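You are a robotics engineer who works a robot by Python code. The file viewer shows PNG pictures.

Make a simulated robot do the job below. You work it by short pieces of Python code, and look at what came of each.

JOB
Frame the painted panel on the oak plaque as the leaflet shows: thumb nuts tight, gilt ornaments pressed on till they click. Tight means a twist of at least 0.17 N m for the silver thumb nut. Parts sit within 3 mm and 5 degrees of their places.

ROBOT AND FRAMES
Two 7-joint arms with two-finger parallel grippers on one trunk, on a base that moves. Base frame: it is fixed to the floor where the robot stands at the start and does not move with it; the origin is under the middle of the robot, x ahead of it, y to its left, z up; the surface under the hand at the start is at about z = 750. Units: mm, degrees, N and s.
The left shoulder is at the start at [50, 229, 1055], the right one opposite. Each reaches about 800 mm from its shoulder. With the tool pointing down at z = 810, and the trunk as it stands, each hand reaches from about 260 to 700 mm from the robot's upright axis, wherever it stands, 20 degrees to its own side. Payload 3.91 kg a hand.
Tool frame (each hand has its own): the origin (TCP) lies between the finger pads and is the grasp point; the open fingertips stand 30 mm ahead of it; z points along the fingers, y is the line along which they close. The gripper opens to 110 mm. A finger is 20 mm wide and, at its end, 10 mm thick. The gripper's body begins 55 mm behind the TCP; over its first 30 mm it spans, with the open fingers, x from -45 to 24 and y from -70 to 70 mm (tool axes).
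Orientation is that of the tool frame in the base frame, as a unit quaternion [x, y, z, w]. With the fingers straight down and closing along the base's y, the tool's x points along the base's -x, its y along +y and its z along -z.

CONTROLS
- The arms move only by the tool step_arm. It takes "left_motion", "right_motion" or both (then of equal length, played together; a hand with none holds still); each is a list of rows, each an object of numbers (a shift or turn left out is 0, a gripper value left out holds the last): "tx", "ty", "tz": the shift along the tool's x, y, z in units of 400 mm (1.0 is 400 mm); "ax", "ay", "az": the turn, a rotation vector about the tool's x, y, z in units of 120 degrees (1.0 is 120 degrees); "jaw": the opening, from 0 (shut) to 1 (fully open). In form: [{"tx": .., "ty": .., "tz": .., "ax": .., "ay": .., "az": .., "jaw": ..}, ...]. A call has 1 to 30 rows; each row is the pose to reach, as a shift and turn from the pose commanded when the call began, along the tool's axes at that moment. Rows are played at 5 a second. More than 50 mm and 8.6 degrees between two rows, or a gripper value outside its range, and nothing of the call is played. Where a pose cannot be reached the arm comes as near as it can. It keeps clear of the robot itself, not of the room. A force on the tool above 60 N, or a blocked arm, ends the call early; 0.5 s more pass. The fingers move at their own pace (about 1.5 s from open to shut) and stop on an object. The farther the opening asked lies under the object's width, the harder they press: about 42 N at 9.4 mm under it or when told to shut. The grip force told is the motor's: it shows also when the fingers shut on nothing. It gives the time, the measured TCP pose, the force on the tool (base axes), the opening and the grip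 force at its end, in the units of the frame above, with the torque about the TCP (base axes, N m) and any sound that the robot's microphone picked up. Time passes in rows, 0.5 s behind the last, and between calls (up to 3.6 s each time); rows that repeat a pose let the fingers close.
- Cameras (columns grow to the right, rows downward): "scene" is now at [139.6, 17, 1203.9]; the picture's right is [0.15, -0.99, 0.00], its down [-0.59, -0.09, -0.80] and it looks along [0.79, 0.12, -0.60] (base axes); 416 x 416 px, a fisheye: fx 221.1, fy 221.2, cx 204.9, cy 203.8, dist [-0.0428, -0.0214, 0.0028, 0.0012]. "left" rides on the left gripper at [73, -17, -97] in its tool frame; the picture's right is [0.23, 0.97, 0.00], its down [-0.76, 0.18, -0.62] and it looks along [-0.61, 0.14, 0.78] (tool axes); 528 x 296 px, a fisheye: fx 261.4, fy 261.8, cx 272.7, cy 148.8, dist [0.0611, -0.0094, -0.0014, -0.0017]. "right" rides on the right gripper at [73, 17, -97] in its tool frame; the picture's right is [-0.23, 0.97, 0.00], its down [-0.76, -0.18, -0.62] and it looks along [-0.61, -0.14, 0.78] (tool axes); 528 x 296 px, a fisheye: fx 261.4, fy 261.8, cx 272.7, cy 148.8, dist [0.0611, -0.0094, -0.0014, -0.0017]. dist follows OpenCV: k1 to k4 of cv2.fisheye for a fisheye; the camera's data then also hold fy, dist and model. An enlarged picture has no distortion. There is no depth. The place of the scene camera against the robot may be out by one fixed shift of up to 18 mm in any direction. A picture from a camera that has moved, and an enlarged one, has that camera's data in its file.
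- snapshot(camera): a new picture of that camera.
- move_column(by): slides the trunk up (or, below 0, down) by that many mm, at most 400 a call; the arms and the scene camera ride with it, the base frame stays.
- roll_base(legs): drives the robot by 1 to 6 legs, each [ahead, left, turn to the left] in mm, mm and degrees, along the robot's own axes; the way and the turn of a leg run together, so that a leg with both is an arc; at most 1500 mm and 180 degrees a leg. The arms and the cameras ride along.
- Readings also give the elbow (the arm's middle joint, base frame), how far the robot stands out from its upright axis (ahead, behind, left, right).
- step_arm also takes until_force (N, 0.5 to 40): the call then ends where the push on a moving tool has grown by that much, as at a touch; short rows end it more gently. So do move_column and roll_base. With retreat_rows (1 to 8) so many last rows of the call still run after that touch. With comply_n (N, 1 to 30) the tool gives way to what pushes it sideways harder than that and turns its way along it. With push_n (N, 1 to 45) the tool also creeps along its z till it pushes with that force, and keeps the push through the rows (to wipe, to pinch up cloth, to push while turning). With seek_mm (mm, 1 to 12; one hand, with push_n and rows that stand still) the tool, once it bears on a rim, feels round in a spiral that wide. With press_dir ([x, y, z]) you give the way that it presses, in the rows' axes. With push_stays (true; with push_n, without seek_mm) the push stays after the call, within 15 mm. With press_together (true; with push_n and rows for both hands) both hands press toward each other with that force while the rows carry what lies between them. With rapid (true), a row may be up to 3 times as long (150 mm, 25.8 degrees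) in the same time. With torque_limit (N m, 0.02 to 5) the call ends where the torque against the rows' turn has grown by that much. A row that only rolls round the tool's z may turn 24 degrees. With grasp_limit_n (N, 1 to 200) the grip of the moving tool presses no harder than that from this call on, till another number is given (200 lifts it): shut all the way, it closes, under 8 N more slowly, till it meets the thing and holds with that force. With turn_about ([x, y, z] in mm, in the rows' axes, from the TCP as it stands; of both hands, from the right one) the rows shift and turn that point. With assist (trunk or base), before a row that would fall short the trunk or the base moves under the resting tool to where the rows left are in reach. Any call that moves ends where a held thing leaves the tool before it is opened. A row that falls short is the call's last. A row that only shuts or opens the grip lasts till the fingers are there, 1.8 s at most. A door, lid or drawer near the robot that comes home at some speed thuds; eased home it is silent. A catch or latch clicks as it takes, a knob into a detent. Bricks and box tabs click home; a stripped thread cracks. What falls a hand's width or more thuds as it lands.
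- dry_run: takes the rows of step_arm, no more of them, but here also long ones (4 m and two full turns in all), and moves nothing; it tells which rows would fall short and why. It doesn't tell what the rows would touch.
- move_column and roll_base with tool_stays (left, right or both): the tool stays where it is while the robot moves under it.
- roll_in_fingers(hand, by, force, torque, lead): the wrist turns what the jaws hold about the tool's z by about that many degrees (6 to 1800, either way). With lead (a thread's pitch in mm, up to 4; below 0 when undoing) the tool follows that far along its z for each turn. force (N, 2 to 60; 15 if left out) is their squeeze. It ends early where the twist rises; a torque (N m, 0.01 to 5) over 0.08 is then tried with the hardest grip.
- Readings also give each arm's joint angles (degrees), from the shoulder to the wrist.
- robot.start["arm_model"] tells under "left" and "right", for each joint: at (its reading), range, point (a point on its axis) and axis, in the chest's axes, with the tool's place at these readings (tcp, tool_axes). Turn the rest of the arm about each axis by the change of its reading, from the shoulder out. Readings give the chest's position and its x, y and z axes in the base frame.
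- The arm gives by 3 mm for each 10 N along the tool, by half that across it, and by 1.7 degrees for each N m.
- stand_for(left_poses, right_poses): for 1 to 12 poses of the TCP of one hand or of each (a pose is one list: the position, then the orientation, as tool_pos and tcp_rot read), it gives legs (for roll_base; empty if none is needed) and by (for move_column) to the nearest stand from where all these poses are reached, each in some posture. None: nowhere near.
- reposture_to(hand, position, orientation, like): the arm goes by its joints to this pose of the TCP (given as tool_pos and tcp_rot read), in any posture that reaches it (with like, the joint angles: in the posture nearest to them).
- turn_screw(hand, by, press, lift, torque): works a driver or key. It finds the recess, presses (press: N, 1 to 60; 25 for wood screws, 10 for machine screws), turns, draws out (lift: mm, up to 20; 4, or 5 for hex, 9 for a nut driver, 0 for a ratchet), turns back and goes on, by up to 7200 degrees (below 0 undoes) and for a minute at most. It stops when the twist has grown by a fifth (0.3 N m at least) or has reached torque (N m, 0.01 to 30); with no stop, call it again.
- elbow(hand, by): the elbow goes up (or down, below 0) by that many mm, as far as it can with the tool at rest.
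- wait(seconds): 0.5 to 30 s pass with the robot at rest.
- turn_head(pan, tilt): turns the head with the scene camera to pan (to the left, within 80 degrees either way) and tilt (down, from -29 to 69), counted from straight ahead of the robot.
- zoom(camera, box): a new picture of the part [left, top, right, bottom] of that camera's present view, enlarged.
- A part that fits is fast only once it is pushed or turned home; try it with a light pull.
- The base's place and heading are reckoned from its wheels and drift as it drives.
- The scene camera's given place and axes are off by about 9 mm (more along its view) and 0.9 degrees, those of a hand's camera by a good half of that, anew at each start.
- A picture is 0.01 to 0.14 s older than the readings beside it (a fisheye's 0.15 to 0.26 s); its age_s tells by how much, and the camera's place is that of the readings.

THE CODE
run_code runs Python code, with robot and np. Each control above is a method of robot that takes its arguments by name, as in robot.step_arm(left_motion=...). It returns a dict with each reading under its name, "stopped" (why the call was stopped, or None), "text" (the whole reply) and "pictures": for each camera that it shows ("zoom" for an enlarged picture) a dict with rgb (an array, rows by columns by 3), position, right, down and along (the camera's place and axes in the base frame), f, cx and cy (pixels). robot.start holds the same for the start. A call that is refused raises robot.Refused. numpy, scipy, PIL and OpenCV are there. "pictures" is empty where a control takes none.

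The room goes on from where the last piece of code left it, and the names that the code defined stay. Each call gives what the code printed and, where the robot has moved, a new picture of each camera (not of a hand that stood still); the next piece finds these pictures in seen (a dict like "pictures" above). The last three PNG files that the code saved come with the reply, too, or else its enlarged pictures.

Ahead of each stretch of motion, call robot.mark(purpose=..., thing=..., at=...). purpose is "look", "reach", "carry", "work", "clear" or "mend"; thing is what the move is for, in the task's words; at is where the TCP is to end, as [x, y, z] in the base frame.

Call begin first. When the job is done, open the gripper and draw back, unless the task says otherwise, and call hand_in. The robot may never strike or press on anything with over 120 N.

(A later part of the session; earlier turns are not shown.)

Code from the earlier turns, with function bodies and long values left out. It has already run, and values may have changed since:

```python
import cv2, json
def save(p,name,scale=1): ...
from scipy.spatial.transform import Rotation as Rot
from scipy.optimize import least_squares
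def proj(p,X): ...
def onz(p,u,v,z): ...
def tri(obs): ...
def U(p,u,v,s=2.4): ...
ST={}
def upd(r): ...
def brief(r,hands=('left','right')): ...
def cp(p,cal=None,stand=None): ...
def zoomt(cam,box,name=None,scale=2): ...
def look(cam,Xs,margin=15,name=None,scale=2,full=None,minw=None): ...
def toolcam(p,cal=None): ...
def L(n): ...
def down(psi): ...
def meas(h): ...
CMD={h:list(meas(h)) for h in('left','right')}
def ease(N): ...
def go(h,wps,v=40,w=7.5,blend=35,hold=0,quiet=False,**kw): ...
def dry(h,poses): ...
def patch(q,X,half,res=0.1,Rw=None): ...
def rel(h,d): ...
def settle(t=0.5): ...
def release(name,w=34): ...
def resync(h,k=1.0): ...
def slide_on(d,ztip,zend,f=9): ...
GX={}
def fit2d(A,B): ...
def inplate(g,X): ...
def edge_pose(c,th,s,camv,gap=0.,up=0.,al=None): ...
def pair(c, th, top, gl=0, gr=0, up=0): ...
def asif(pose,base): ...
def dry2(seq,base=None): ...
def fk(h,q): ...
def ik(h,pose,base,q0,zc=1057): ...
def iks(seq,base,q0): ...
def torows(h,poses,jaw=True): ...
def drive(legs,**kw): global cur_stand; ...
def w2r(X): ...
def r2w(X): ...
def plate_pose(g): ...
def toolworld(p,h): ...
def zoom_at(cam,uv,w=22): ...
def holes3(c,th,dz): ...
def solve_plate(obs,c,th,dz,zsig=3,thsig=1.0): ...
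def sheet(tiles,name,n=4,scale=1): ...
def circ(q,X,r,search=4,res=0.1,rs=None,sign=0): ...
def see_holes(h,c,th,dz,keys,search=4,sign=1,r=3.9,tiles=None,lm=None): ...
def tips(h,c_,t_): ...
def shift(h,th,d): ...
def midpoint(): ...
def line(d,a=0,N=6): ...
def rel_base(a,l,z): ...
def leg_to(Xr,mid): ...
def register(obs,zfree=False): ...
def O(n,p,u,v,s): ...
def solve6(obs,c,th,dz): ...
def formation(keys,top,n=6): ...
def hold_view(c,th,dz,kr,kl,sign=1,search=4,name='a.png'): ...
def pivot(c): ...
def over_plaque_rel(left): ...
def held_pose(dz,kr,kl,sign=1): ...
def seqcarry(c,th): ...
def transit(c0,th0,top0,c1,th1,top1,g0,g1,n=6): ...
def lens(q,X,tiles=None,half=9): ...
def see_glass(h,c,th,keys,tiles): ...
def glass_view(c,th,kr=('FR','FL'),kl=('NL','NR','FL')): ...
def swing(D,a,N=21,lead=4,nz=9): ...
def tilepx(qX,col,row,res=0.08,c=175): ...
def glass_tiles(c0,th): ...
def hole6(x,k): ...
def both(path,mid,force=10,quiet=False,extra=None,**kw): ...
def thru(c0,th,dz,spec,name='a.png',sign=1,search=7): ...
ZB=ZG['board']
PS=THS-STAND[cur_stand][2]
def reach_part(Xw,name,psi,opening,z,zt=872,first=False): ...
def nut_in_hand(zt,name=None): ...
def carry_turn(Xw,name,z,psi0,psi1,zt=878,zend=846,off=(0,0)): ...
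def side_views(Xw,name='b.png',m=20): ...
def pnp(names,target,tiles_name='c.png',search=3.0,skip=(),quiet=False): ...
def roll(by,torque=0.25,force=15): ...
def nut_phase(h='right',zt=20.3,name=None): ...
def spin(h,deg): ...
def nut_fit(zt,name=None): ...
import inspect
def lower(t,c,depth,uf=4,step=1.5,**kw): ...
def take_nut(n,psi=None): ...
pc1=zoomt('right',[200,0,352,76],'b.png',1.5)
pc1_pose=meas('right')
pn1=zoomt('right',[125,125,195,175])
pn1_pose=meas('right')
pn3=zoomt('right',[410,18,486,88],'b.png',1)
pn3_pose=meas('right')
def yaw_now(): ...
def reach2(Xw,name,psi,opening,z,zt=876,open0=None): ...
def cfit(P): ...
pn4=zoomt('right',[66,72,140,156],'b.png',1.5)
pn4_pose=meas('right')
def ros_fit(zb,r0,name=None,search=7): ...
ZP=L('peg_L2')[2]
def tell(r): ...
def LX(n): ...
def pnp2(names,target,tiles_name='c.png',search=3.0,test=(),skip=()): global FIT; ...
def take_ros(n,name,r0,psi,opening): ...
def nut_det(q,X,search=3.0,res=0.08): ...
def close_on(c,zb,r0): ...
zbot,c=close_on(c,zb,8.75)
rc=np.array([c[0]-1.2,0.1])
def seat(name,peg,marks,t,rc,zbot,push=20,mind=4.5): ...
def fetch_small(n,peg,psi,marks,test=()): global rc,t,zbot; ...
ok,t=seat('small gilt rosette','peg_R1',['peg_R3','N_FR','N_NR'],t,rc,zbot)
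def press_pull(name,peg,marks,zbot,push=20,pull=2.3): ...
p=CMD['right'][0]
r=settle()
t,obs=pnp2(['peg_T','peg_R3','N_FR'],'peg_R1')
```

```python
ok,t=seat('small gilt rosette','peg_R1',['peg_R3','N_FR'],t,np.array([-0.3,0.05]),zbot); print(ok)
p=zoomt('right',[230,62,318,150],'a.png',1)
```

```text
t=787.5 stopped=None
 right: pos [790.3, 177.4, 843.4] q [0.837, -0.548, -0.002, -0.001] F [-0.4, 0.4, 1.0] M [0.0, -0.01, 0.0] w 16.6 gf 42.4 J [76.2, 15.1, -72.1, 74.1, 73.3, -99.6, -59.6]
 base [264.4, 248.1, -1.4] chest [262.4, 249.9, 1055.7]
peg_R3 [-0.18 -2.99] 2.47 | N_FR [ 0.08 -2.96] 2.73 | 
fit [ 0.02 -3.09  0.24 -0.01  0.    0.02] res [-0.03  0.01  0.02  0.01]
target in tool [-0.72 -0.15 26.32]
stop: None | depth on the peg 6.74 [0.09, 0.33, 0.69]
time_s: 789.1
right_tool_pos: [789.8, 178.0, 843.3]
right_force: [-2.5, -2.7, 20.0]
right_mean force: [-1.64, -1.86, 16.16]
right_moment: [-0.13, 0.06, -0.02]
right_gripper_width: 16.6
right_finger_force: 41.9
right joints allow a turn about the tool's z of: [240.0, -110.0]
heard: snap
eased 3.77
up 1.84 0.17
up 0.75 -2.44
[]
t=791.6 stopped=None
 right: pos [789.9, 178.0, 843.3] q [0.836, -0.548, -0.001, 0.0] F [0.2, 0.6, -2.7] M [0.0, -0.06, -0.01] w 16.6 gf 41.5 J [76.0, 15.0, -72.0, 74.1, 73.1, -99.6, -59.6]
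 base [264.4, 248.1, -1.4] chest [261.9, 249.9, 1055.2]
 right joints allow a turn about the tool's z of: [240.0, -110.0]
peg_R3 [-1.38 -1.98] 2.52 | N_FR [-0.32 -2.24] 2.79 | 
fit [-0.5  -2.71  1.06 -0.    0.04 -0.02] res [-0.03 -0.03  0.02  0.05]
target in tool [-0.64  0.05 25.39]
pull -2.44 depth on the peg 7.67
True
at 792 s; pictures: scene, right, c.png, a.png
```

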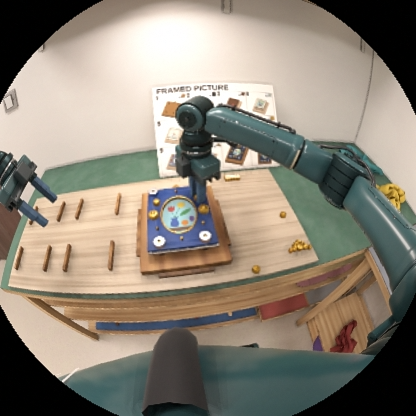

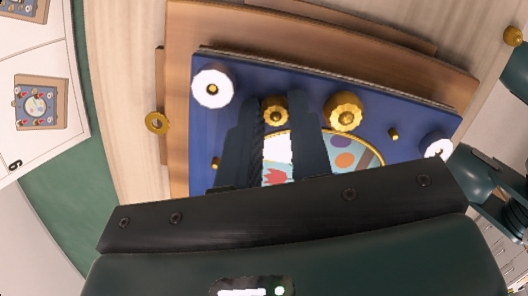

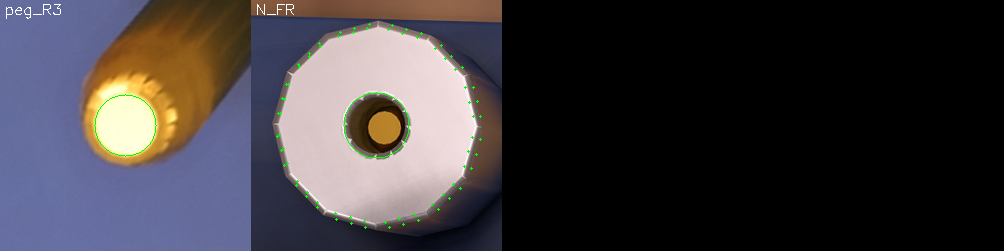

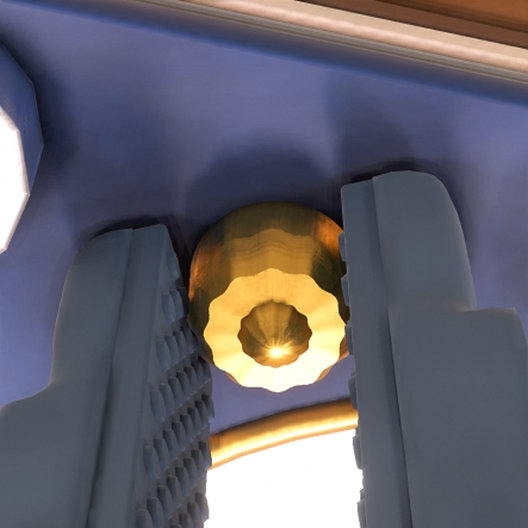

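```python
r=release('small gilt rosette',25); resync('right'); print([l for l in r['text'].split('\n') if l.startswith('heard')])
fetch_small('ros2','peg_L3',PS+115,['peg_B','peg_T','peg_R3','N_FL'],test=['N_NL','N_NR'])
```

```text
[]
t=795.3 stopped=None
 right: pos [733.8, -39.3, 788.8] q [0.837, -0.548, 0.0, -0.001] F [-1.1, 0.1, 1.9] M [0.0, 0.02, -0.06] w 39.2 gf 0.3 J [63.5, 51.1, -67.8, 95.7, 73.9, -92.5, -74.2]
 base [264.4, 248.1, -1.4] chest [262.1, 251.5, 1057.3]
rosette base [3.75 2.45] score 0.25
t=797.4 stopped=None
 right: pos [733.6, -42.9, 791.2] q [0.837, -0.548, 0.0, -0.001] F [-0.2, -0.6, 0.4] M [0.01, -0.04, 0.01] w 17.0 gf 42.5 J [63.6, 51.7, -67.6, 95.9, 74.2, -92.7, -74.6]
 base [264.4, 248.1, -1.4] chest [262.3, 251.4, 1057.3]
rosette base [0.5 0.2] score 0.24
zbot 33.16036763097043
t=801.2 stopped=None
 right: pos [710.8, 285.0, 855.9] q [0.834, -0.552, -0.002, 0.0] F [0.4, 0.7, 1.0] M [-0.06, 0.03, -0.01] w 17.0 gf 41.9 J [79.8, 4.9, -79.4, 82.4, 78.8, -98.1, -38.9]
 base [264.4, 248.1, -1.4] chest [262.3, 251.4, 1057.8]
peg_B [-0.96 -1.38] 1.9 | peg_T [ 0.06 -2.64] 2.06 | N_FL [ 0.64 -1.76] 2.07 | N_NL [-0.88 -1.36] 2.95 | 
fit [-0.32 -1.89  1.14  0.01 -0.02 -0.35] res [ 0.09 -0.1  -0.04  0.38 -0.04 -0.24]
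  test N_NL [-0.13 -0.29] view [-0.37  0.52]
target in tool [ 2.1   0.82 37.91]
at 801 s; pictures: scene, right, b.png, a.png, c.png
```

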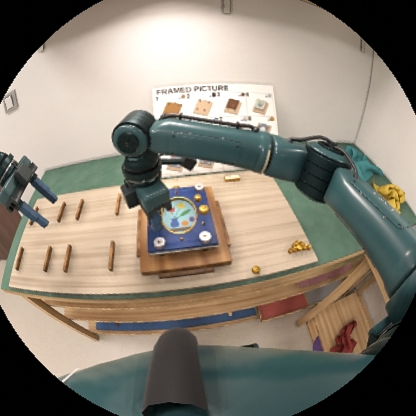

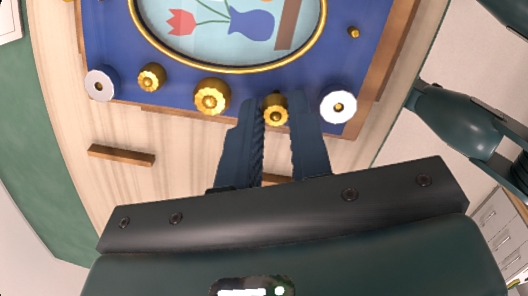

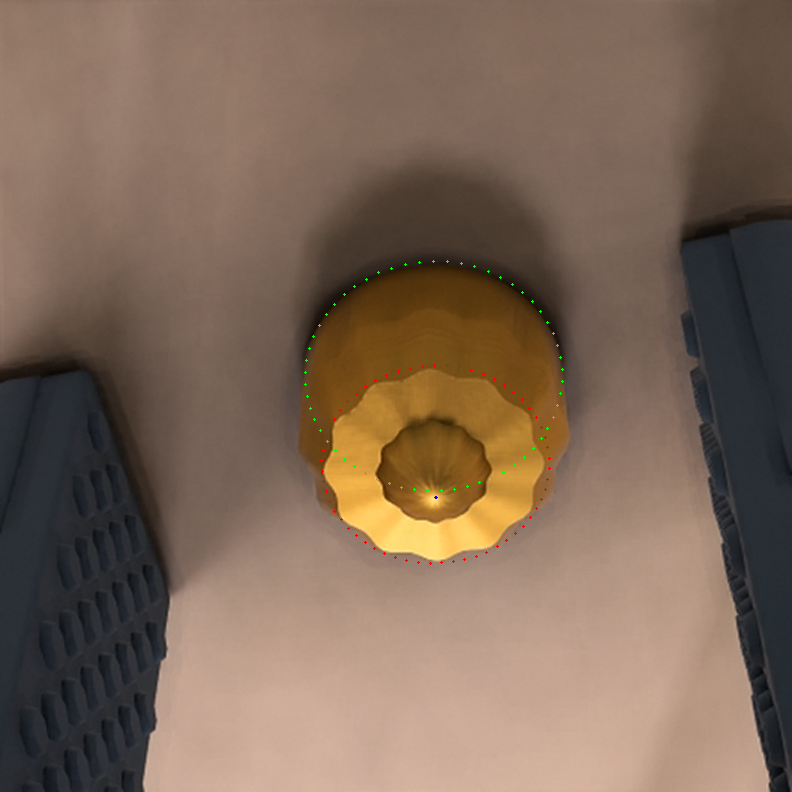

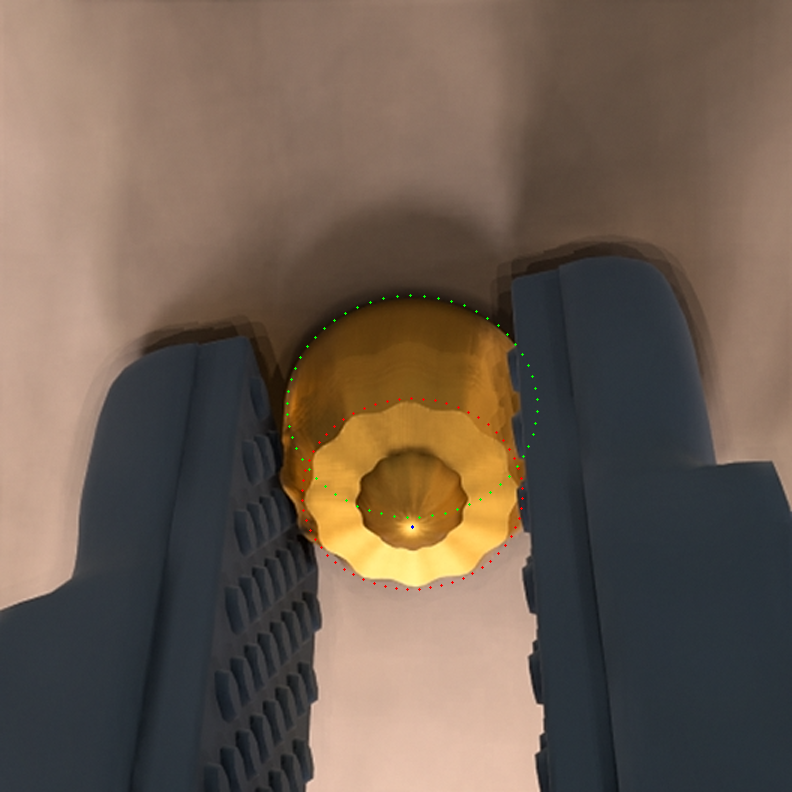

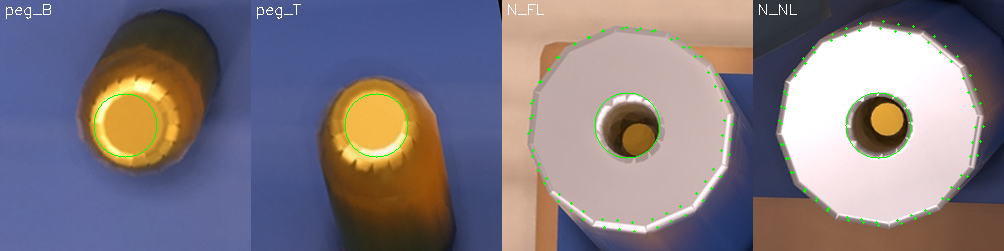

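```python
ok,t=seat('small gilt rosette','peg_L3',['peg_B','N_NL','N_FL'],t,np.array([-0.2,0.05]),zbot); print(ok)
p=zoomt('right',[230,62,318,150],'a.png',1)
```

```text
t=804.4 stopped=None
 right: pos [711.5, 283.5, 843.7] q [0.834, -0.552, -0.002, 0.0] F [0.6, 0.7, 0.1] M [-0.04, 0.02, 0.02] w 17.0 gf 42.0 J [78.6, 5.4, -80.1, 82.6, 77.9, -97.1, -39.2]
 base [264.4, 248.1, -1.4] chest [262.3, 251.4, 1057.8]
peg_B [-0.54 -0.42] 1.86 | N_NL [-0.4  -0.48] 2.83 | N_FL [ 0.96 -0.8 ] 2.08 | 
fit [ 0.06 -0.97  0.98 -0.02 -0.03 -0.21] res [ 0.04 -0.27 -0.13  0.17  0.07  0.06]
target in tool [-0.28  0.2  25.87]
stop: None | depth on the peg 7.29 [-0.14, 0.16, 1.05]
time_s: 806.0
right_tool_pos: [710.6, 283.5, 842.8]
right_force: [-2.0, -3.7, 20.5]
right_mean force: [-1.56, -2.08, 16.59]
right_moment: [-0.13, 0.06, 0.04]
right_gripper_width: 17.0
right_finger_force: 42.5
right joints allow a turn about the tool's z of: [220.0, -130.0]
heard: snap
eased -0.64
up 0.5 -1.97
[]
t=807.8 stopped=None
 right: pos [710.8, 283.6, 842.8] q [0.834, -0.551, -0.003, 0.003] F [-2.9, -2.4, -2.5] M [-0.04, -0.02, 0.02] w 17.0 gf 42.1 J [78.5, 5.2, -80.0, 82.3, 77.8, -97.3, -39.4]
 base [264.4, 248.1, -1.4] chest [262.8, 249.1, 1057.1]
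 right joints allow a turn about the tool's z of: [220.0, -130.0]
peg_B [-1.2  -0.36] 1.84 | N_NL [-1.12 -0.32] 2.81 | N_FL [ 0.32 -0.64] 2.1 | 
fit [-0.59 -0.87  1.05 -0.02 -0.01 -0.19] res [ 0.04 -0.23 -0.14  0.13  0.06  0.06]
target in tool [-0.3   0.02 24.91]
pull -1.97 depth on the peg 8.26
True
at 808 s; pictures: scene, right, c.png, a.png
```

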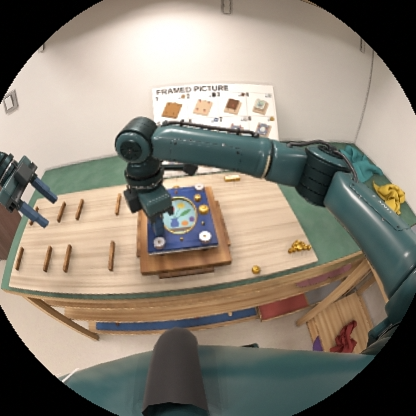

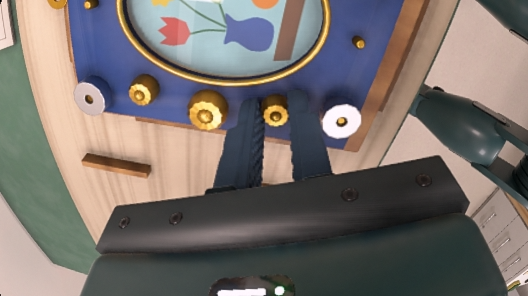

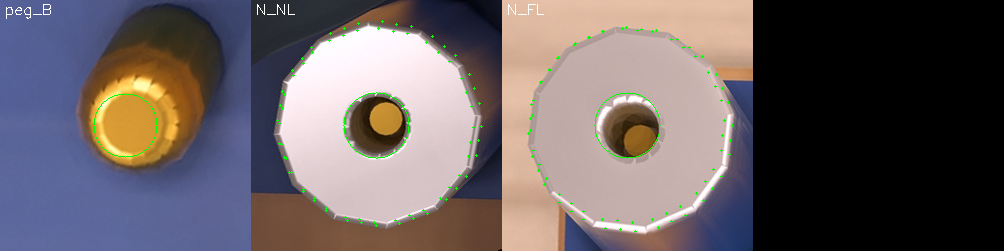

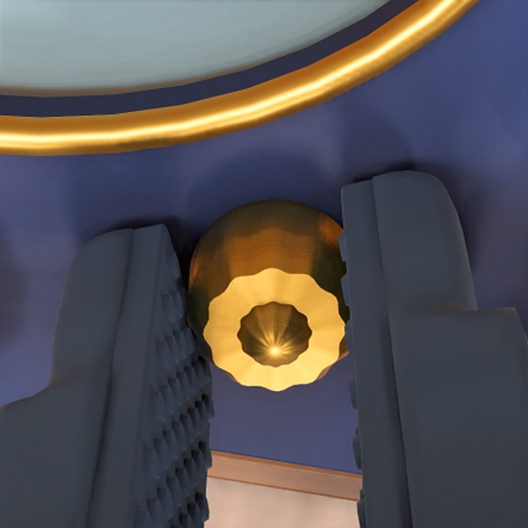

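```python
X=w2r(GX['ros1'])
txt=dry('right',[([X[0],X[1],870],down(PS+75)),([X[0],X[1],791],down(PS+65))])['text']
assert 'every row is in reach' in txt
exec(inspect.getsource(fetch_small).replace("ZB+35.0","ZB+37.0"))
r=release('small gilt rosette',25); resync('right'); print([l for l in r['text'].split('\n') if l.startswith('heard')])
fetch_small('ros1','peg_R3',PS+65,['peg_B','N_NR','N_FR'],test=['N_NL'])
```

```text
every row is in reach
[]
t=811.7 stopped=None
 right: pos [596.2, 84.6, 795.3] q [-0.526, 0.85, 0.002, -0.002] F [-0.3, -0.1, 0.0] M [0.03, 0.01, -0.01] w 39.1 gf 0.2 J [66.3, 47.7, -79.3, 127.4, 73.5, -93.8, 12.5]
 base [264.4, 248.1, -1.4] chest [262.9, 249.2, 1057.0]
rosette base [0.65 0.75] score 0.25
t=813.8 stopped=None
 right: pos [593.1, 84.3, 790.9] q [-0.526, 0.85, 0.003, -0.001] F [0.0, -0.4, 0.5] M [-0.01, -0.03, 0.02] w 16.5 gf 41.5 J [65.6, 47.9, -79.7, 127.5, 72.6, -93.2, 12.5]
 base [264.4, 248.1, -1.4] chest [262.9, 249.2, 1057.0]
rosette base [-1.15 -0.2 ] score 0.239
zbot 32.86036763097036
t=816.5 stopped=None
 right: pos [707.0, 181.2, 851.5] q [-0.526, 0.85, 0.0, 0.0] F [0.1, -0.5, 0.4] M [0.02, 0.0, -0.01] w 16.5 gf 42.2 J [76.6, 22.8, -76.2, 97.0, 78.6, -99.8, 6.6]
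 base [264.4, 248.1, -1.4] chest [262.9, 249.2, 1057.0]
peg_B [-1.56 -1.86] 2.55 | N_NR [-1.28 -2.24] 2.99 | N_FR [-0.64 -2.48] 1.94 | N_NL [-1.84 -2.88] 0.63 | 
fit [-1.46 -2.63  0.82  0.01  0.05 -0.02] res [-0.22  0.04  0.14 -0.08  0.05  0.05]
  test N_NL [-0.46 -1.24] view [0.1  1.16]
target in tool [ 0.46 -0.06 33.84]
at 817 s; pictures: scene, right, b.png, a.png, c.png
```

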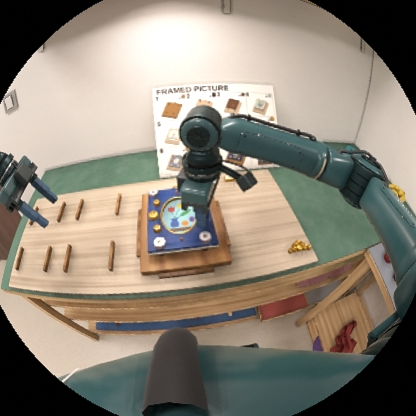

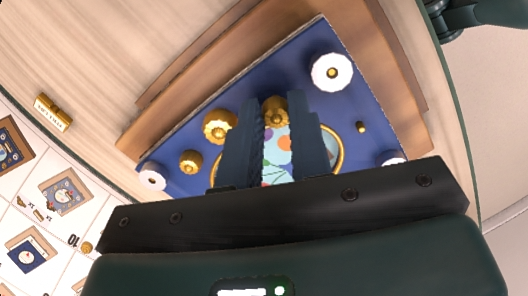

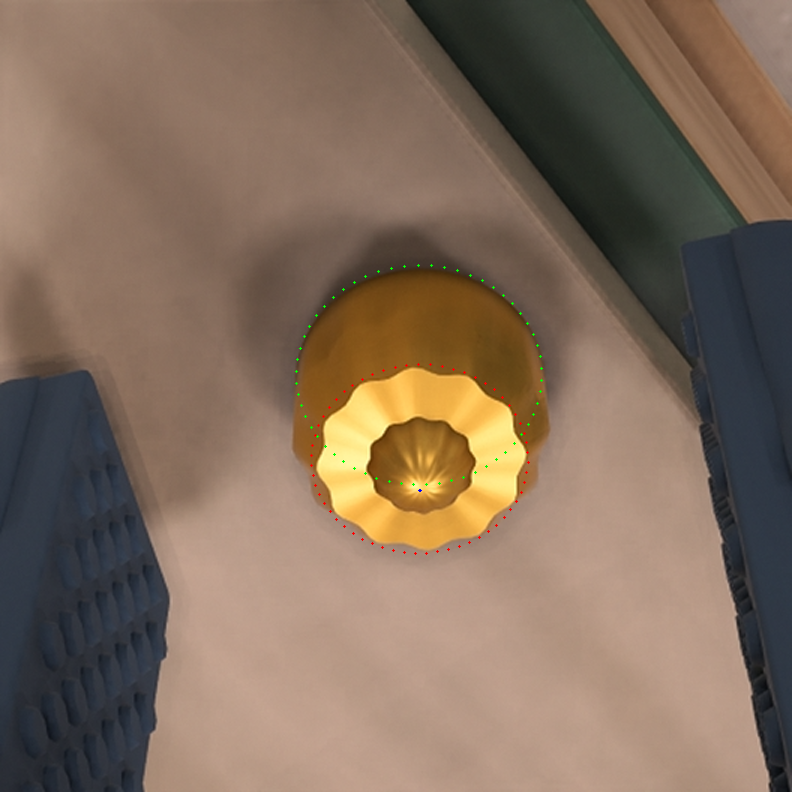

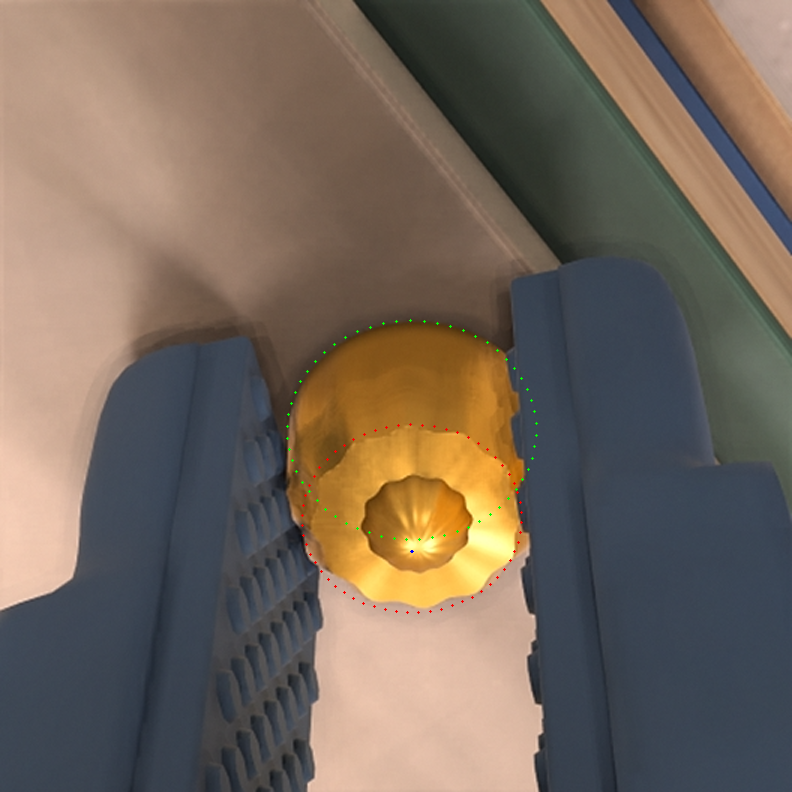

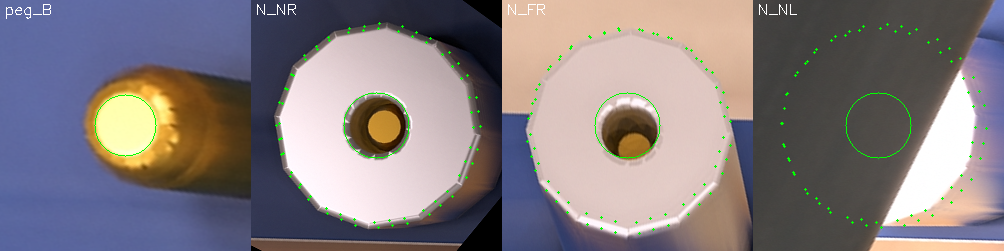

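```python
ok,t=seat('small gilt rosette','peg_R3',['peg_B','N_NR','N_FR'],t,np.array([-1.7,0.15]),zbot); print(ok)
p=zoomt('right',[230,62,318,150],'a.png',1)
```

```text
t=819.1 stopped=None
 right: pos [707.0, 178.6, 843.4] q [-0.526, 0.85, 0.0, 0.0] F [-1.2, 0.8, -0.3] M [-0.01, -0.01, -0.03] w 16.5 gf 42.2 J [75.8, 23.3, -76.6, 97.3, 77.9, -99.1, 6.4]
 base [264.4, 248.1, -1.4] chest [262.9, 249.2, 1057.0]
peg_B [-1.08 -2.52] 2.48 | N_NR [-0.8  -2.72] 2.96 | N_FR [-0.32 -2.96] 1.88 | 
fit [-0.98 -3.07  0.6  -0.01  0.03 -0.01] res [-0.18  0.08  0.12 -0.11  0.06  0.04]
target in tool [-1.69  0.46 25.96]
stop: None | depth on the peg 6.9 [0.09, 0.22, -0.21]
time_s: 820.7
right_tool_pos: [707.7, 180.0, 840.2]
right_force: [-3.2, -3.0, 17.8]
right_mean force: [-2.2, -2.74, 16.24]
right_moment: [-0.05, 0.12, 0.03]
right_gripper_width: 16.5
right_finger_force: 42.3
right joints allow a turn about the tool's z of: [170.0, -180.0]
heard: snap
eased 3.02
up 1.61 -1.51
[]
t=822.5 stopped=None
 right: pos [707.8, 180.3, 840.3] q [-0.525, 0.851, -0.003, -0.002] F [0.7, -3.7, -1.7] M [-0.06, 0.0, 0.04] w 16.5 gf 42.5 J [75.6, 23.0, -76.7, 97.2, 77.5, -99.3, 6.6]
 base [264.4, 248.1, -1.4] chest [263.4, 249.9, 1057.6]
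 right joints allow a turn about the tool's z of: [170.0, -180.0]
peg_B [-0.06 -2.4 ] 2.44 | N_NR [ 0.24 -2.08] 2.77 | N_FR [-0.88 -2.32] 1.88 | 
fit [ 0.15 -1.89 -0.62 -0.01  0.05 -0.04] res [-0.14  0.09  0.1  -0.16  0.05  0.06]
target in tool [-1.52  0.01 24.06]
pull -1.51 depth on the peg 8.8
True
at 823 s; pictures: scene, right, c.png, a.png
```

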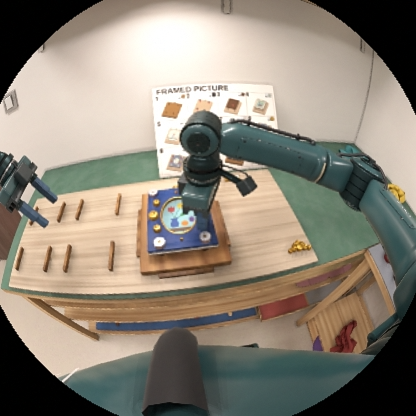

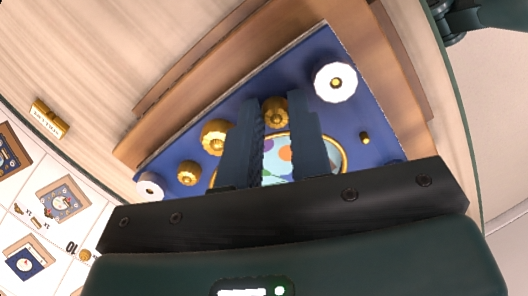

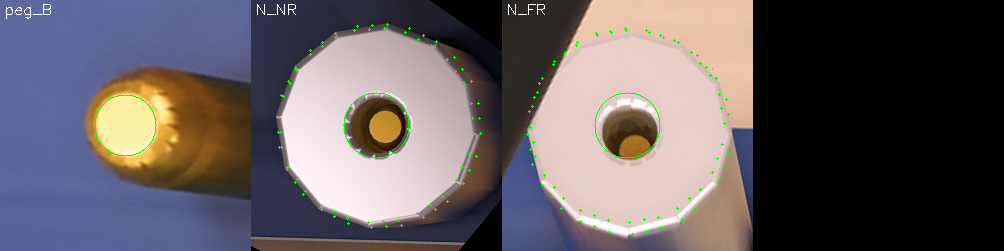

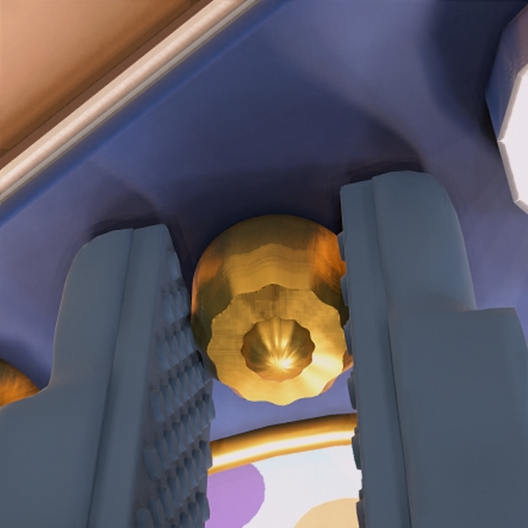

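```python
def posed(p,pose):
    tc=toolcam(p); P,R=pose; M=R.as_matrix(); q=dict(tc)
    q.update(position=P+M@tc['position'],right=M@tc['right'],down=M@tc['down'],along=M@tc['along']); return q
q1=posed(pn1,pn1_pose); q3=posed(pn3,pn3_pose); q4=posed(pn4,pn4_pose)
C1=[(410,330),(124,323),(97,257),(392,265)]; C3=[(193,217),(366,336),(298,402),(127,292)]; C4=[(498,694),(132,265),(273,232),(620,672)]
NP=[]
for a,b,c in zip(C1,C3,C4):
    X,e=tri([U(q1,*a,1),U(q3,*b,1),U(q4,*c,1.5)]); NP.append(X); print(X,np.round(e,2))
NP=np.array(NP); print(NP.mean(0), np.linalg.norm(NP[0]-NP[1]),np.linalg.norm(NP[1]-NP[2]), np.degrees(np.arctan2(*(NP[0]+NP[3]-NP[1]-NP[2])[[0,1]])))
zt=NP[:,2].mean()
for q,C,s in((q1,C1,1),(q3,C3,1),(q4,C4,1.5)):
    A=np.array([onz(*U(q,*c,s),zt) for c in C]); d=A[0]+A[3]-A[1]-A[2]; print(A.mean(0),np.linalg.norm(d)/2,np.degrees(np.arctan2(-d[0],d[1])))
im,d=patch(q4,NP.mean(0),32,0.08); save(im,'a.png',1)
qc=posed(pc1,pc1_pose); im,d=patch(qc,w2r(GX['crestC'])*[1,1,0]+[0,0,769],40,0.08); save(im,'b.png',1)
print(w2r(GX['crestC']))
pl=look('left',[L('peg_B'),L('peg_R3'),L('peg_L3')],margin=12,name='c.png',scale=2)
```

```text
[917.51  73.49 769.21] [0.76 1.24 0.5 ]
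[916.12  29.38 769.24] [0.79 1.37 0.6 ]
[903.03  29.83 769.35] [0.69 1.32 0.66]
[904.47  73.98 769.33] [0.77 1.3  0.57]
[910.28  51.67 769.28] 44.14005453526906 13.094676188054454 1.8381713874747447
[910.94  50.85 769.28] 44.2530071945384 -1.8224298840975968
[909.63  53.18 769.28] 43.879643236023135 -1.836413216605793
[910.91  51.38 769.28] 44.20691160481742 -1.5837756226709196
[625.07 -39.34 772.34]
at 823 s; pictures: a.png, b.png, c.png
```

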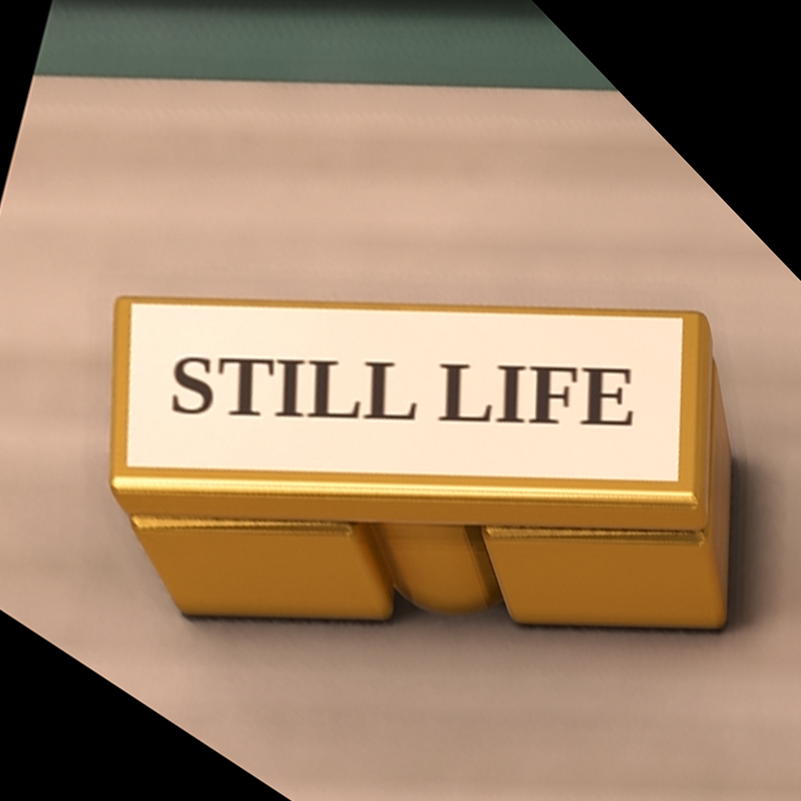

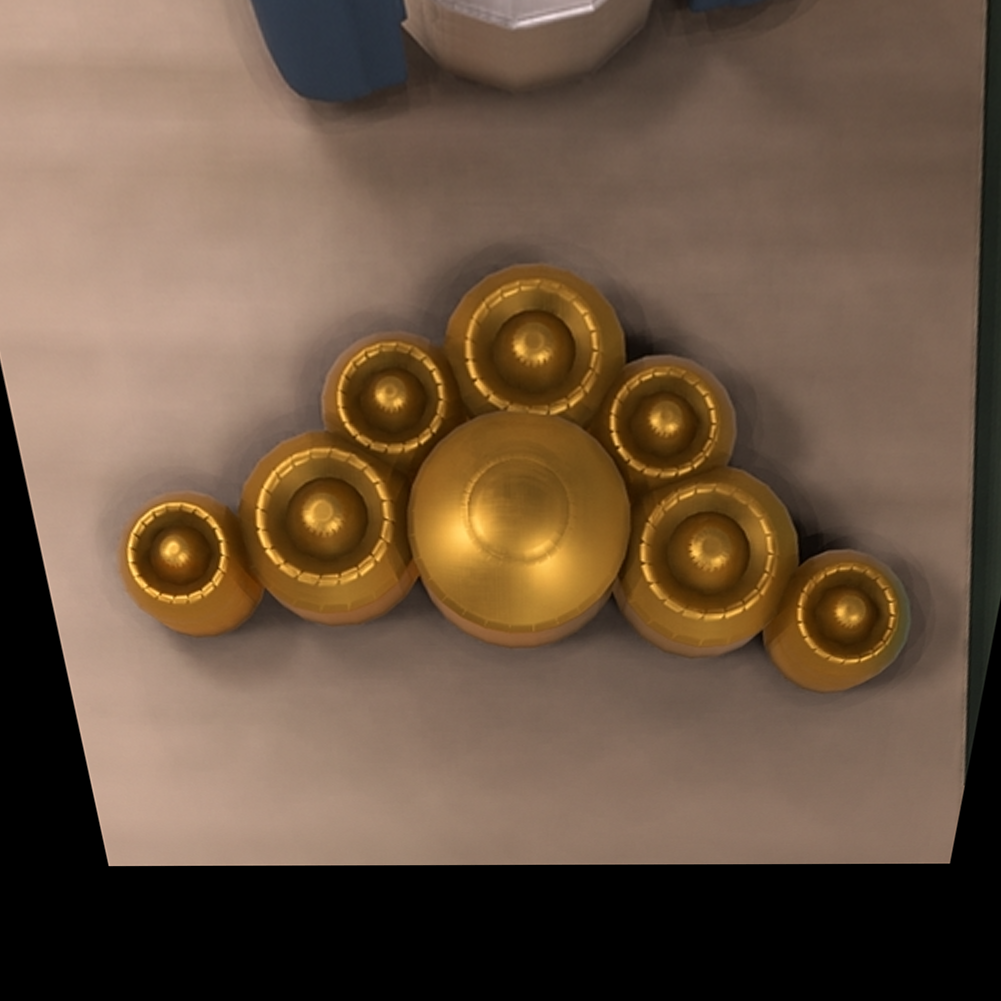

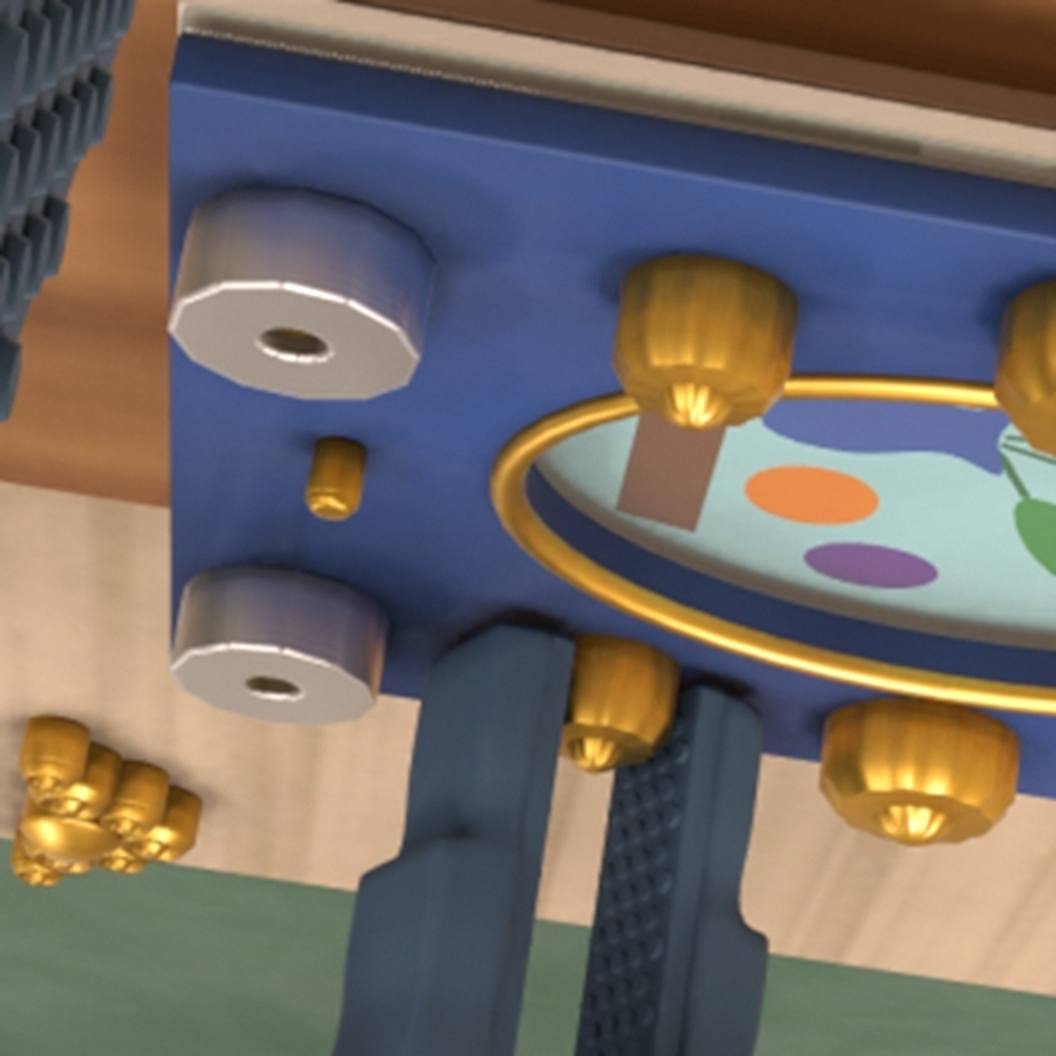

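```python
ps=zoomt('scene',[140,60,300,220],'a.png',2)
pr=zoomt('right',[0,90,140,296],'b.png',2); prq=toolworld(pr,'right')
```

```text
at 823 s; pictures: a.png, b.png
```

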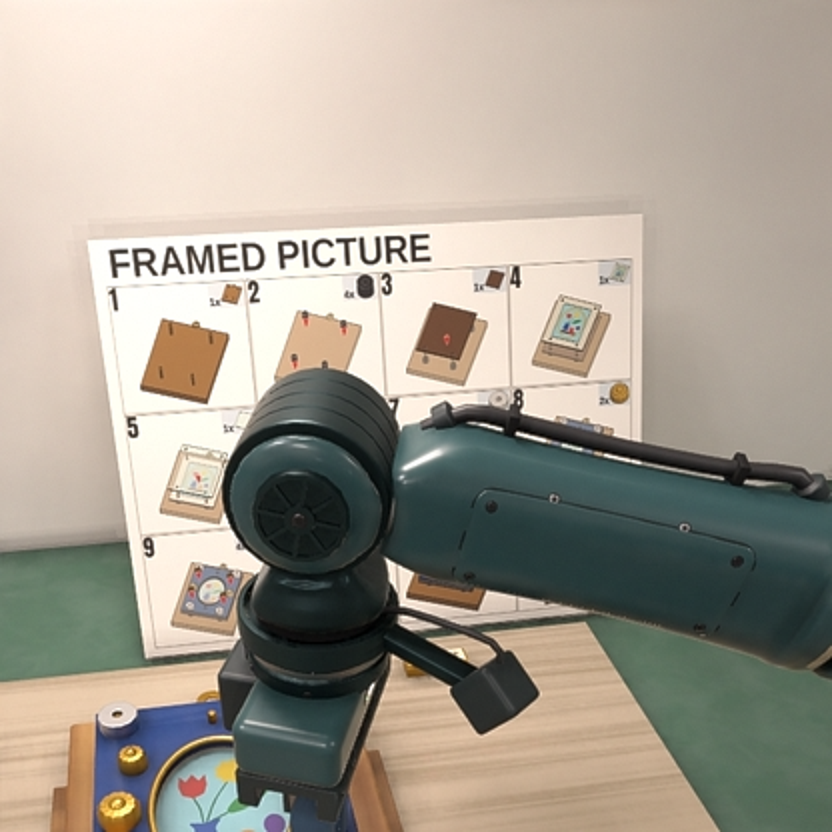

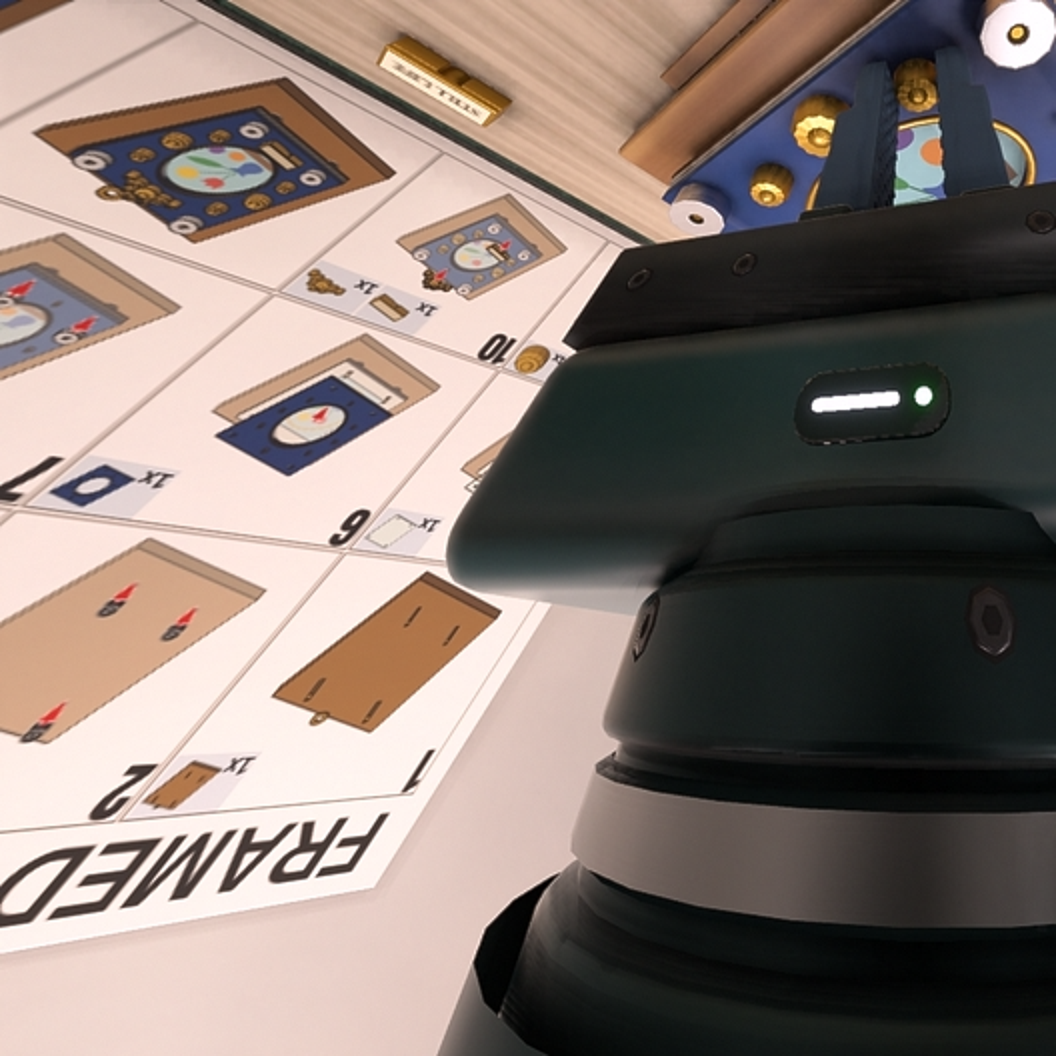

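```python
qs=cp(ps); qr=cp(pr)
prs=[((88,240),(376,887)),((245,280),(121,821))]
Xs=[]
for a,b in prs:
    X,e=tri([U(qs,*a,2),U(qr,*b,2)]); print(w2r(X),np.round(e,1)); Xs.append(w2r(X))
print('foot',w2r(onz(*U(qs,146,657,2),753)), w2r(onz(*U(qr,400,115,2),753)), w2r(onz(*U(qr,580,217,2),753)),w2r(onz(*U(qr,215,8,2),753)))
X,e=tri([U(qs,141,536,2),U(qr,0,0,2)])
```

```text
[1121.3   270.39 1014.22] [1.1 1.1]
[1104.01  162.    987.1 ] [0.9 0.9]
foot [976.34 274.07 753.  ] [967.07  38.45 753.  ] [973.64 142.5  753.  ] [960.86 -36.13 753.  ]
at 823 s; pictures: none, as the robot has not moved
```

```python
GX['name']=r2w(np.array([910.4,51.4,769.3])); X=w2r(GX['name'])
txt=dry('right',[([X[0],X[1],870],down(PS+85)),([X[0],X[1],792],down(PS+90))])['text']
assert 'every row is in reach' in txt
r=release('small gilt rosette',25); resync('right'); print([l for l in r['text'].split('\n') if l.startswith('heard')])
r=reach2(GX['name'],'gilt nameplate',-1.75+90,36,ZB+39.0,zt=876)
p=zoomt('right',[215,50,335,170],'a.png',2)
```

```text
every row is in reach
[]
t=826.7 stopped=None
 right: pos [910.2, 51.8, 797.7] q [-0.697, 0.717, 0.002, 0.003] F [0.0, -0.3, 1.2] M [-0.01, 0.0, 0.0] w 35.7 gf 0.0 J [81.5, 2.1, -74.4, 14.0, 73.5, -85.2, -78.5]
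 base [264.4, 248.1, -1.4] chest [263.2, 250.2, 1057.6]
at 827 s; pictures: scene, right, a.png
```

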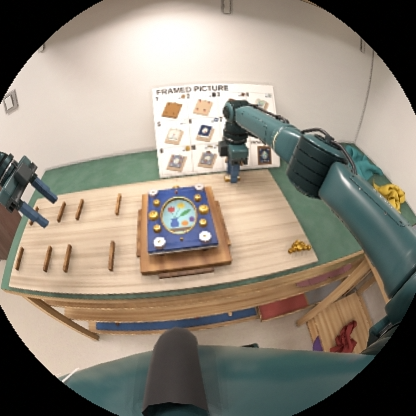

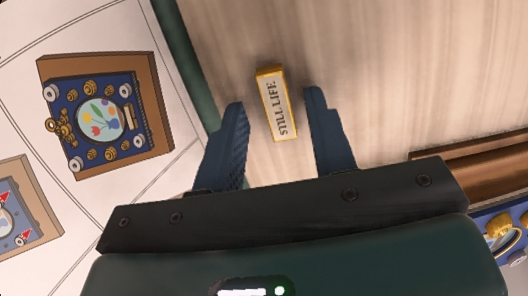

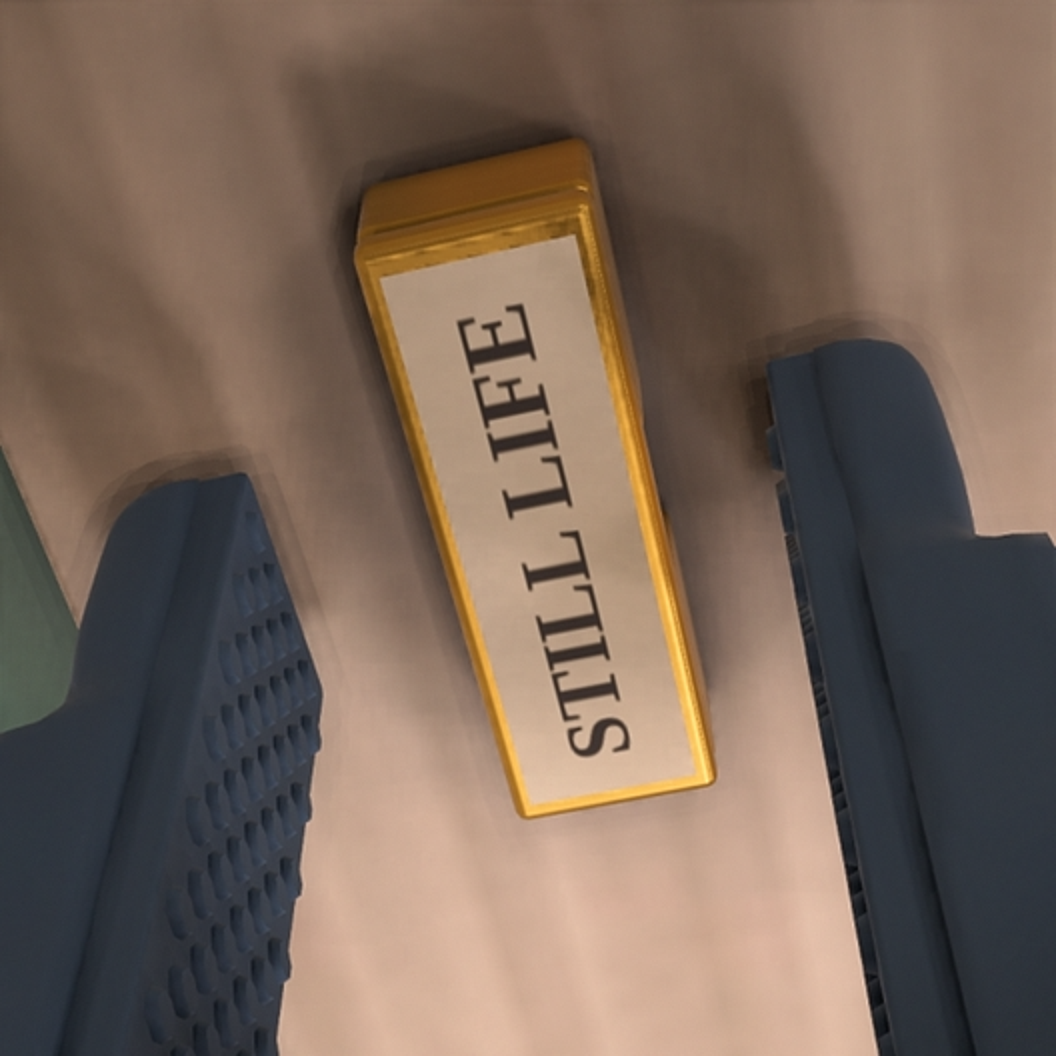

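```python
LW,LH=44.1,13.1
def label_fit(x0,name=None,free=False):
    """x0=(x,y,z,yaw) of the label in the tool frame; edges searched along normals"""
    p=zoomt('right',[215,50,335,170]); tc=toolcam(p); f=p['rgb'].astype(np.float32)+6
    wh=cv2.GaussianBlur(f[...,2]/f[...,0],(0,0),0.7)
    def model(x,P2):
        R=Rot.from_euler('zyx',[x[3],x[4],x[5]],degrees=True); return R.apply(np.c_[P2,np.zeros(len(P2))])+x[:3]
    P2=[];N2=[]
    for s in np.linspace(-0.9,0.9,14):
        for sg in(-1,1): P2.append([s*LW/2,sg*LH/2]);N2.append([0,sg])
    for s in np.linspace(-0.75,0.75,7):
        for sg in(-1,1): P2.append([sg*LW/2,s*LH/2]);N2.append([sg,0])
    P2=np.array(P2);N2=np.array(N2,float); x=np.r_[x0,0,0][:6].astype(float)
    for rng in(1.2,0.6,0.4):
        ds=np.arange(-rng,rng+1e-6,0.04); E=[];W=[]
        for a,n in zip(P2,N2):
            uv=proj(tc,model(x,a+ds[:,None]*n)).astype(np.float32); v=cv2.remap(wh,uv[None,:,0],uv[None,:,1],cv2.INTER_LINEAR)[0]
            g=-np.convolve(np.gradient(v),np.ones(5)/5,'same'); k=g.argmax(); E.append(uv[k]); W.append(g[k])
        E=np.array(E); W=np.clip(np.array(W)/np.median(W),0,1)
        def res(y):
            A=proj(tc,model(y,P2)); B=proj(tc,model(y,P2+np.c_[-N2[:,1],N2[:,0]])); T=(B-A); T/=np.linalg.norm(T,axis=1)[:,None]
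            return np.r_[W*((E-A)[:,0]*T[:,1]-(E-A)[:,1]*T[:,0]),y[4:]/(3 if free else 0.1)]
        s=least_squares(res,x,loss='soft_l1',f_scale=0.5); x=s.x
    print('label',x.round(2),'rms px',np.sqrt(np.mean(s.fun[:-2]**2)).round(2))
    if name:
        o=cv2.resize(p['rgb'],None,fx=1.5,fy=1.5,interpolation=cv2.INTER_CUBIC)
        for u,v in proj(tc,model(x,P2)): cv2.circle(o,(int(round((u+.5)*1.5-.5)),int(round((v+.5)*1.5-.5))),2,(0,255,0),-1)
        save(o,name,1)
    return x
tc=toolcam(p); zt=meas('right')[0][2]-769.3
A=np.array([onz(*U(tc,u,v,2),zt) for u,v in [(531,805),(380,277),(574,235),(696,773)]]); print(A,zt)
d=A[1]+A[2]-A[0]-A[3]; x=label_fit(np.r_[A.mean(0),np.degrees(np.arctan2(d[1],d[0]))],'a.png')
pA=zoomt('right',[30,45,180,190]); save(np.rot90(pA['rgb'],-1).copy(),'b.png',2)
```

```text
[[-22.06  -5.14  28.4 ]
 [ 22.29  -5.18  28.4 ]
 [ 22.2    7.83  28.4 ]
 [-21.91   7.93  28.4 ]] 28.40000000000009
label [ 0.4   1.39 27.92 -0.08 -0.01 -0.  ] rms px 0.19
at 827 s; pictures: a.png, b.png
```

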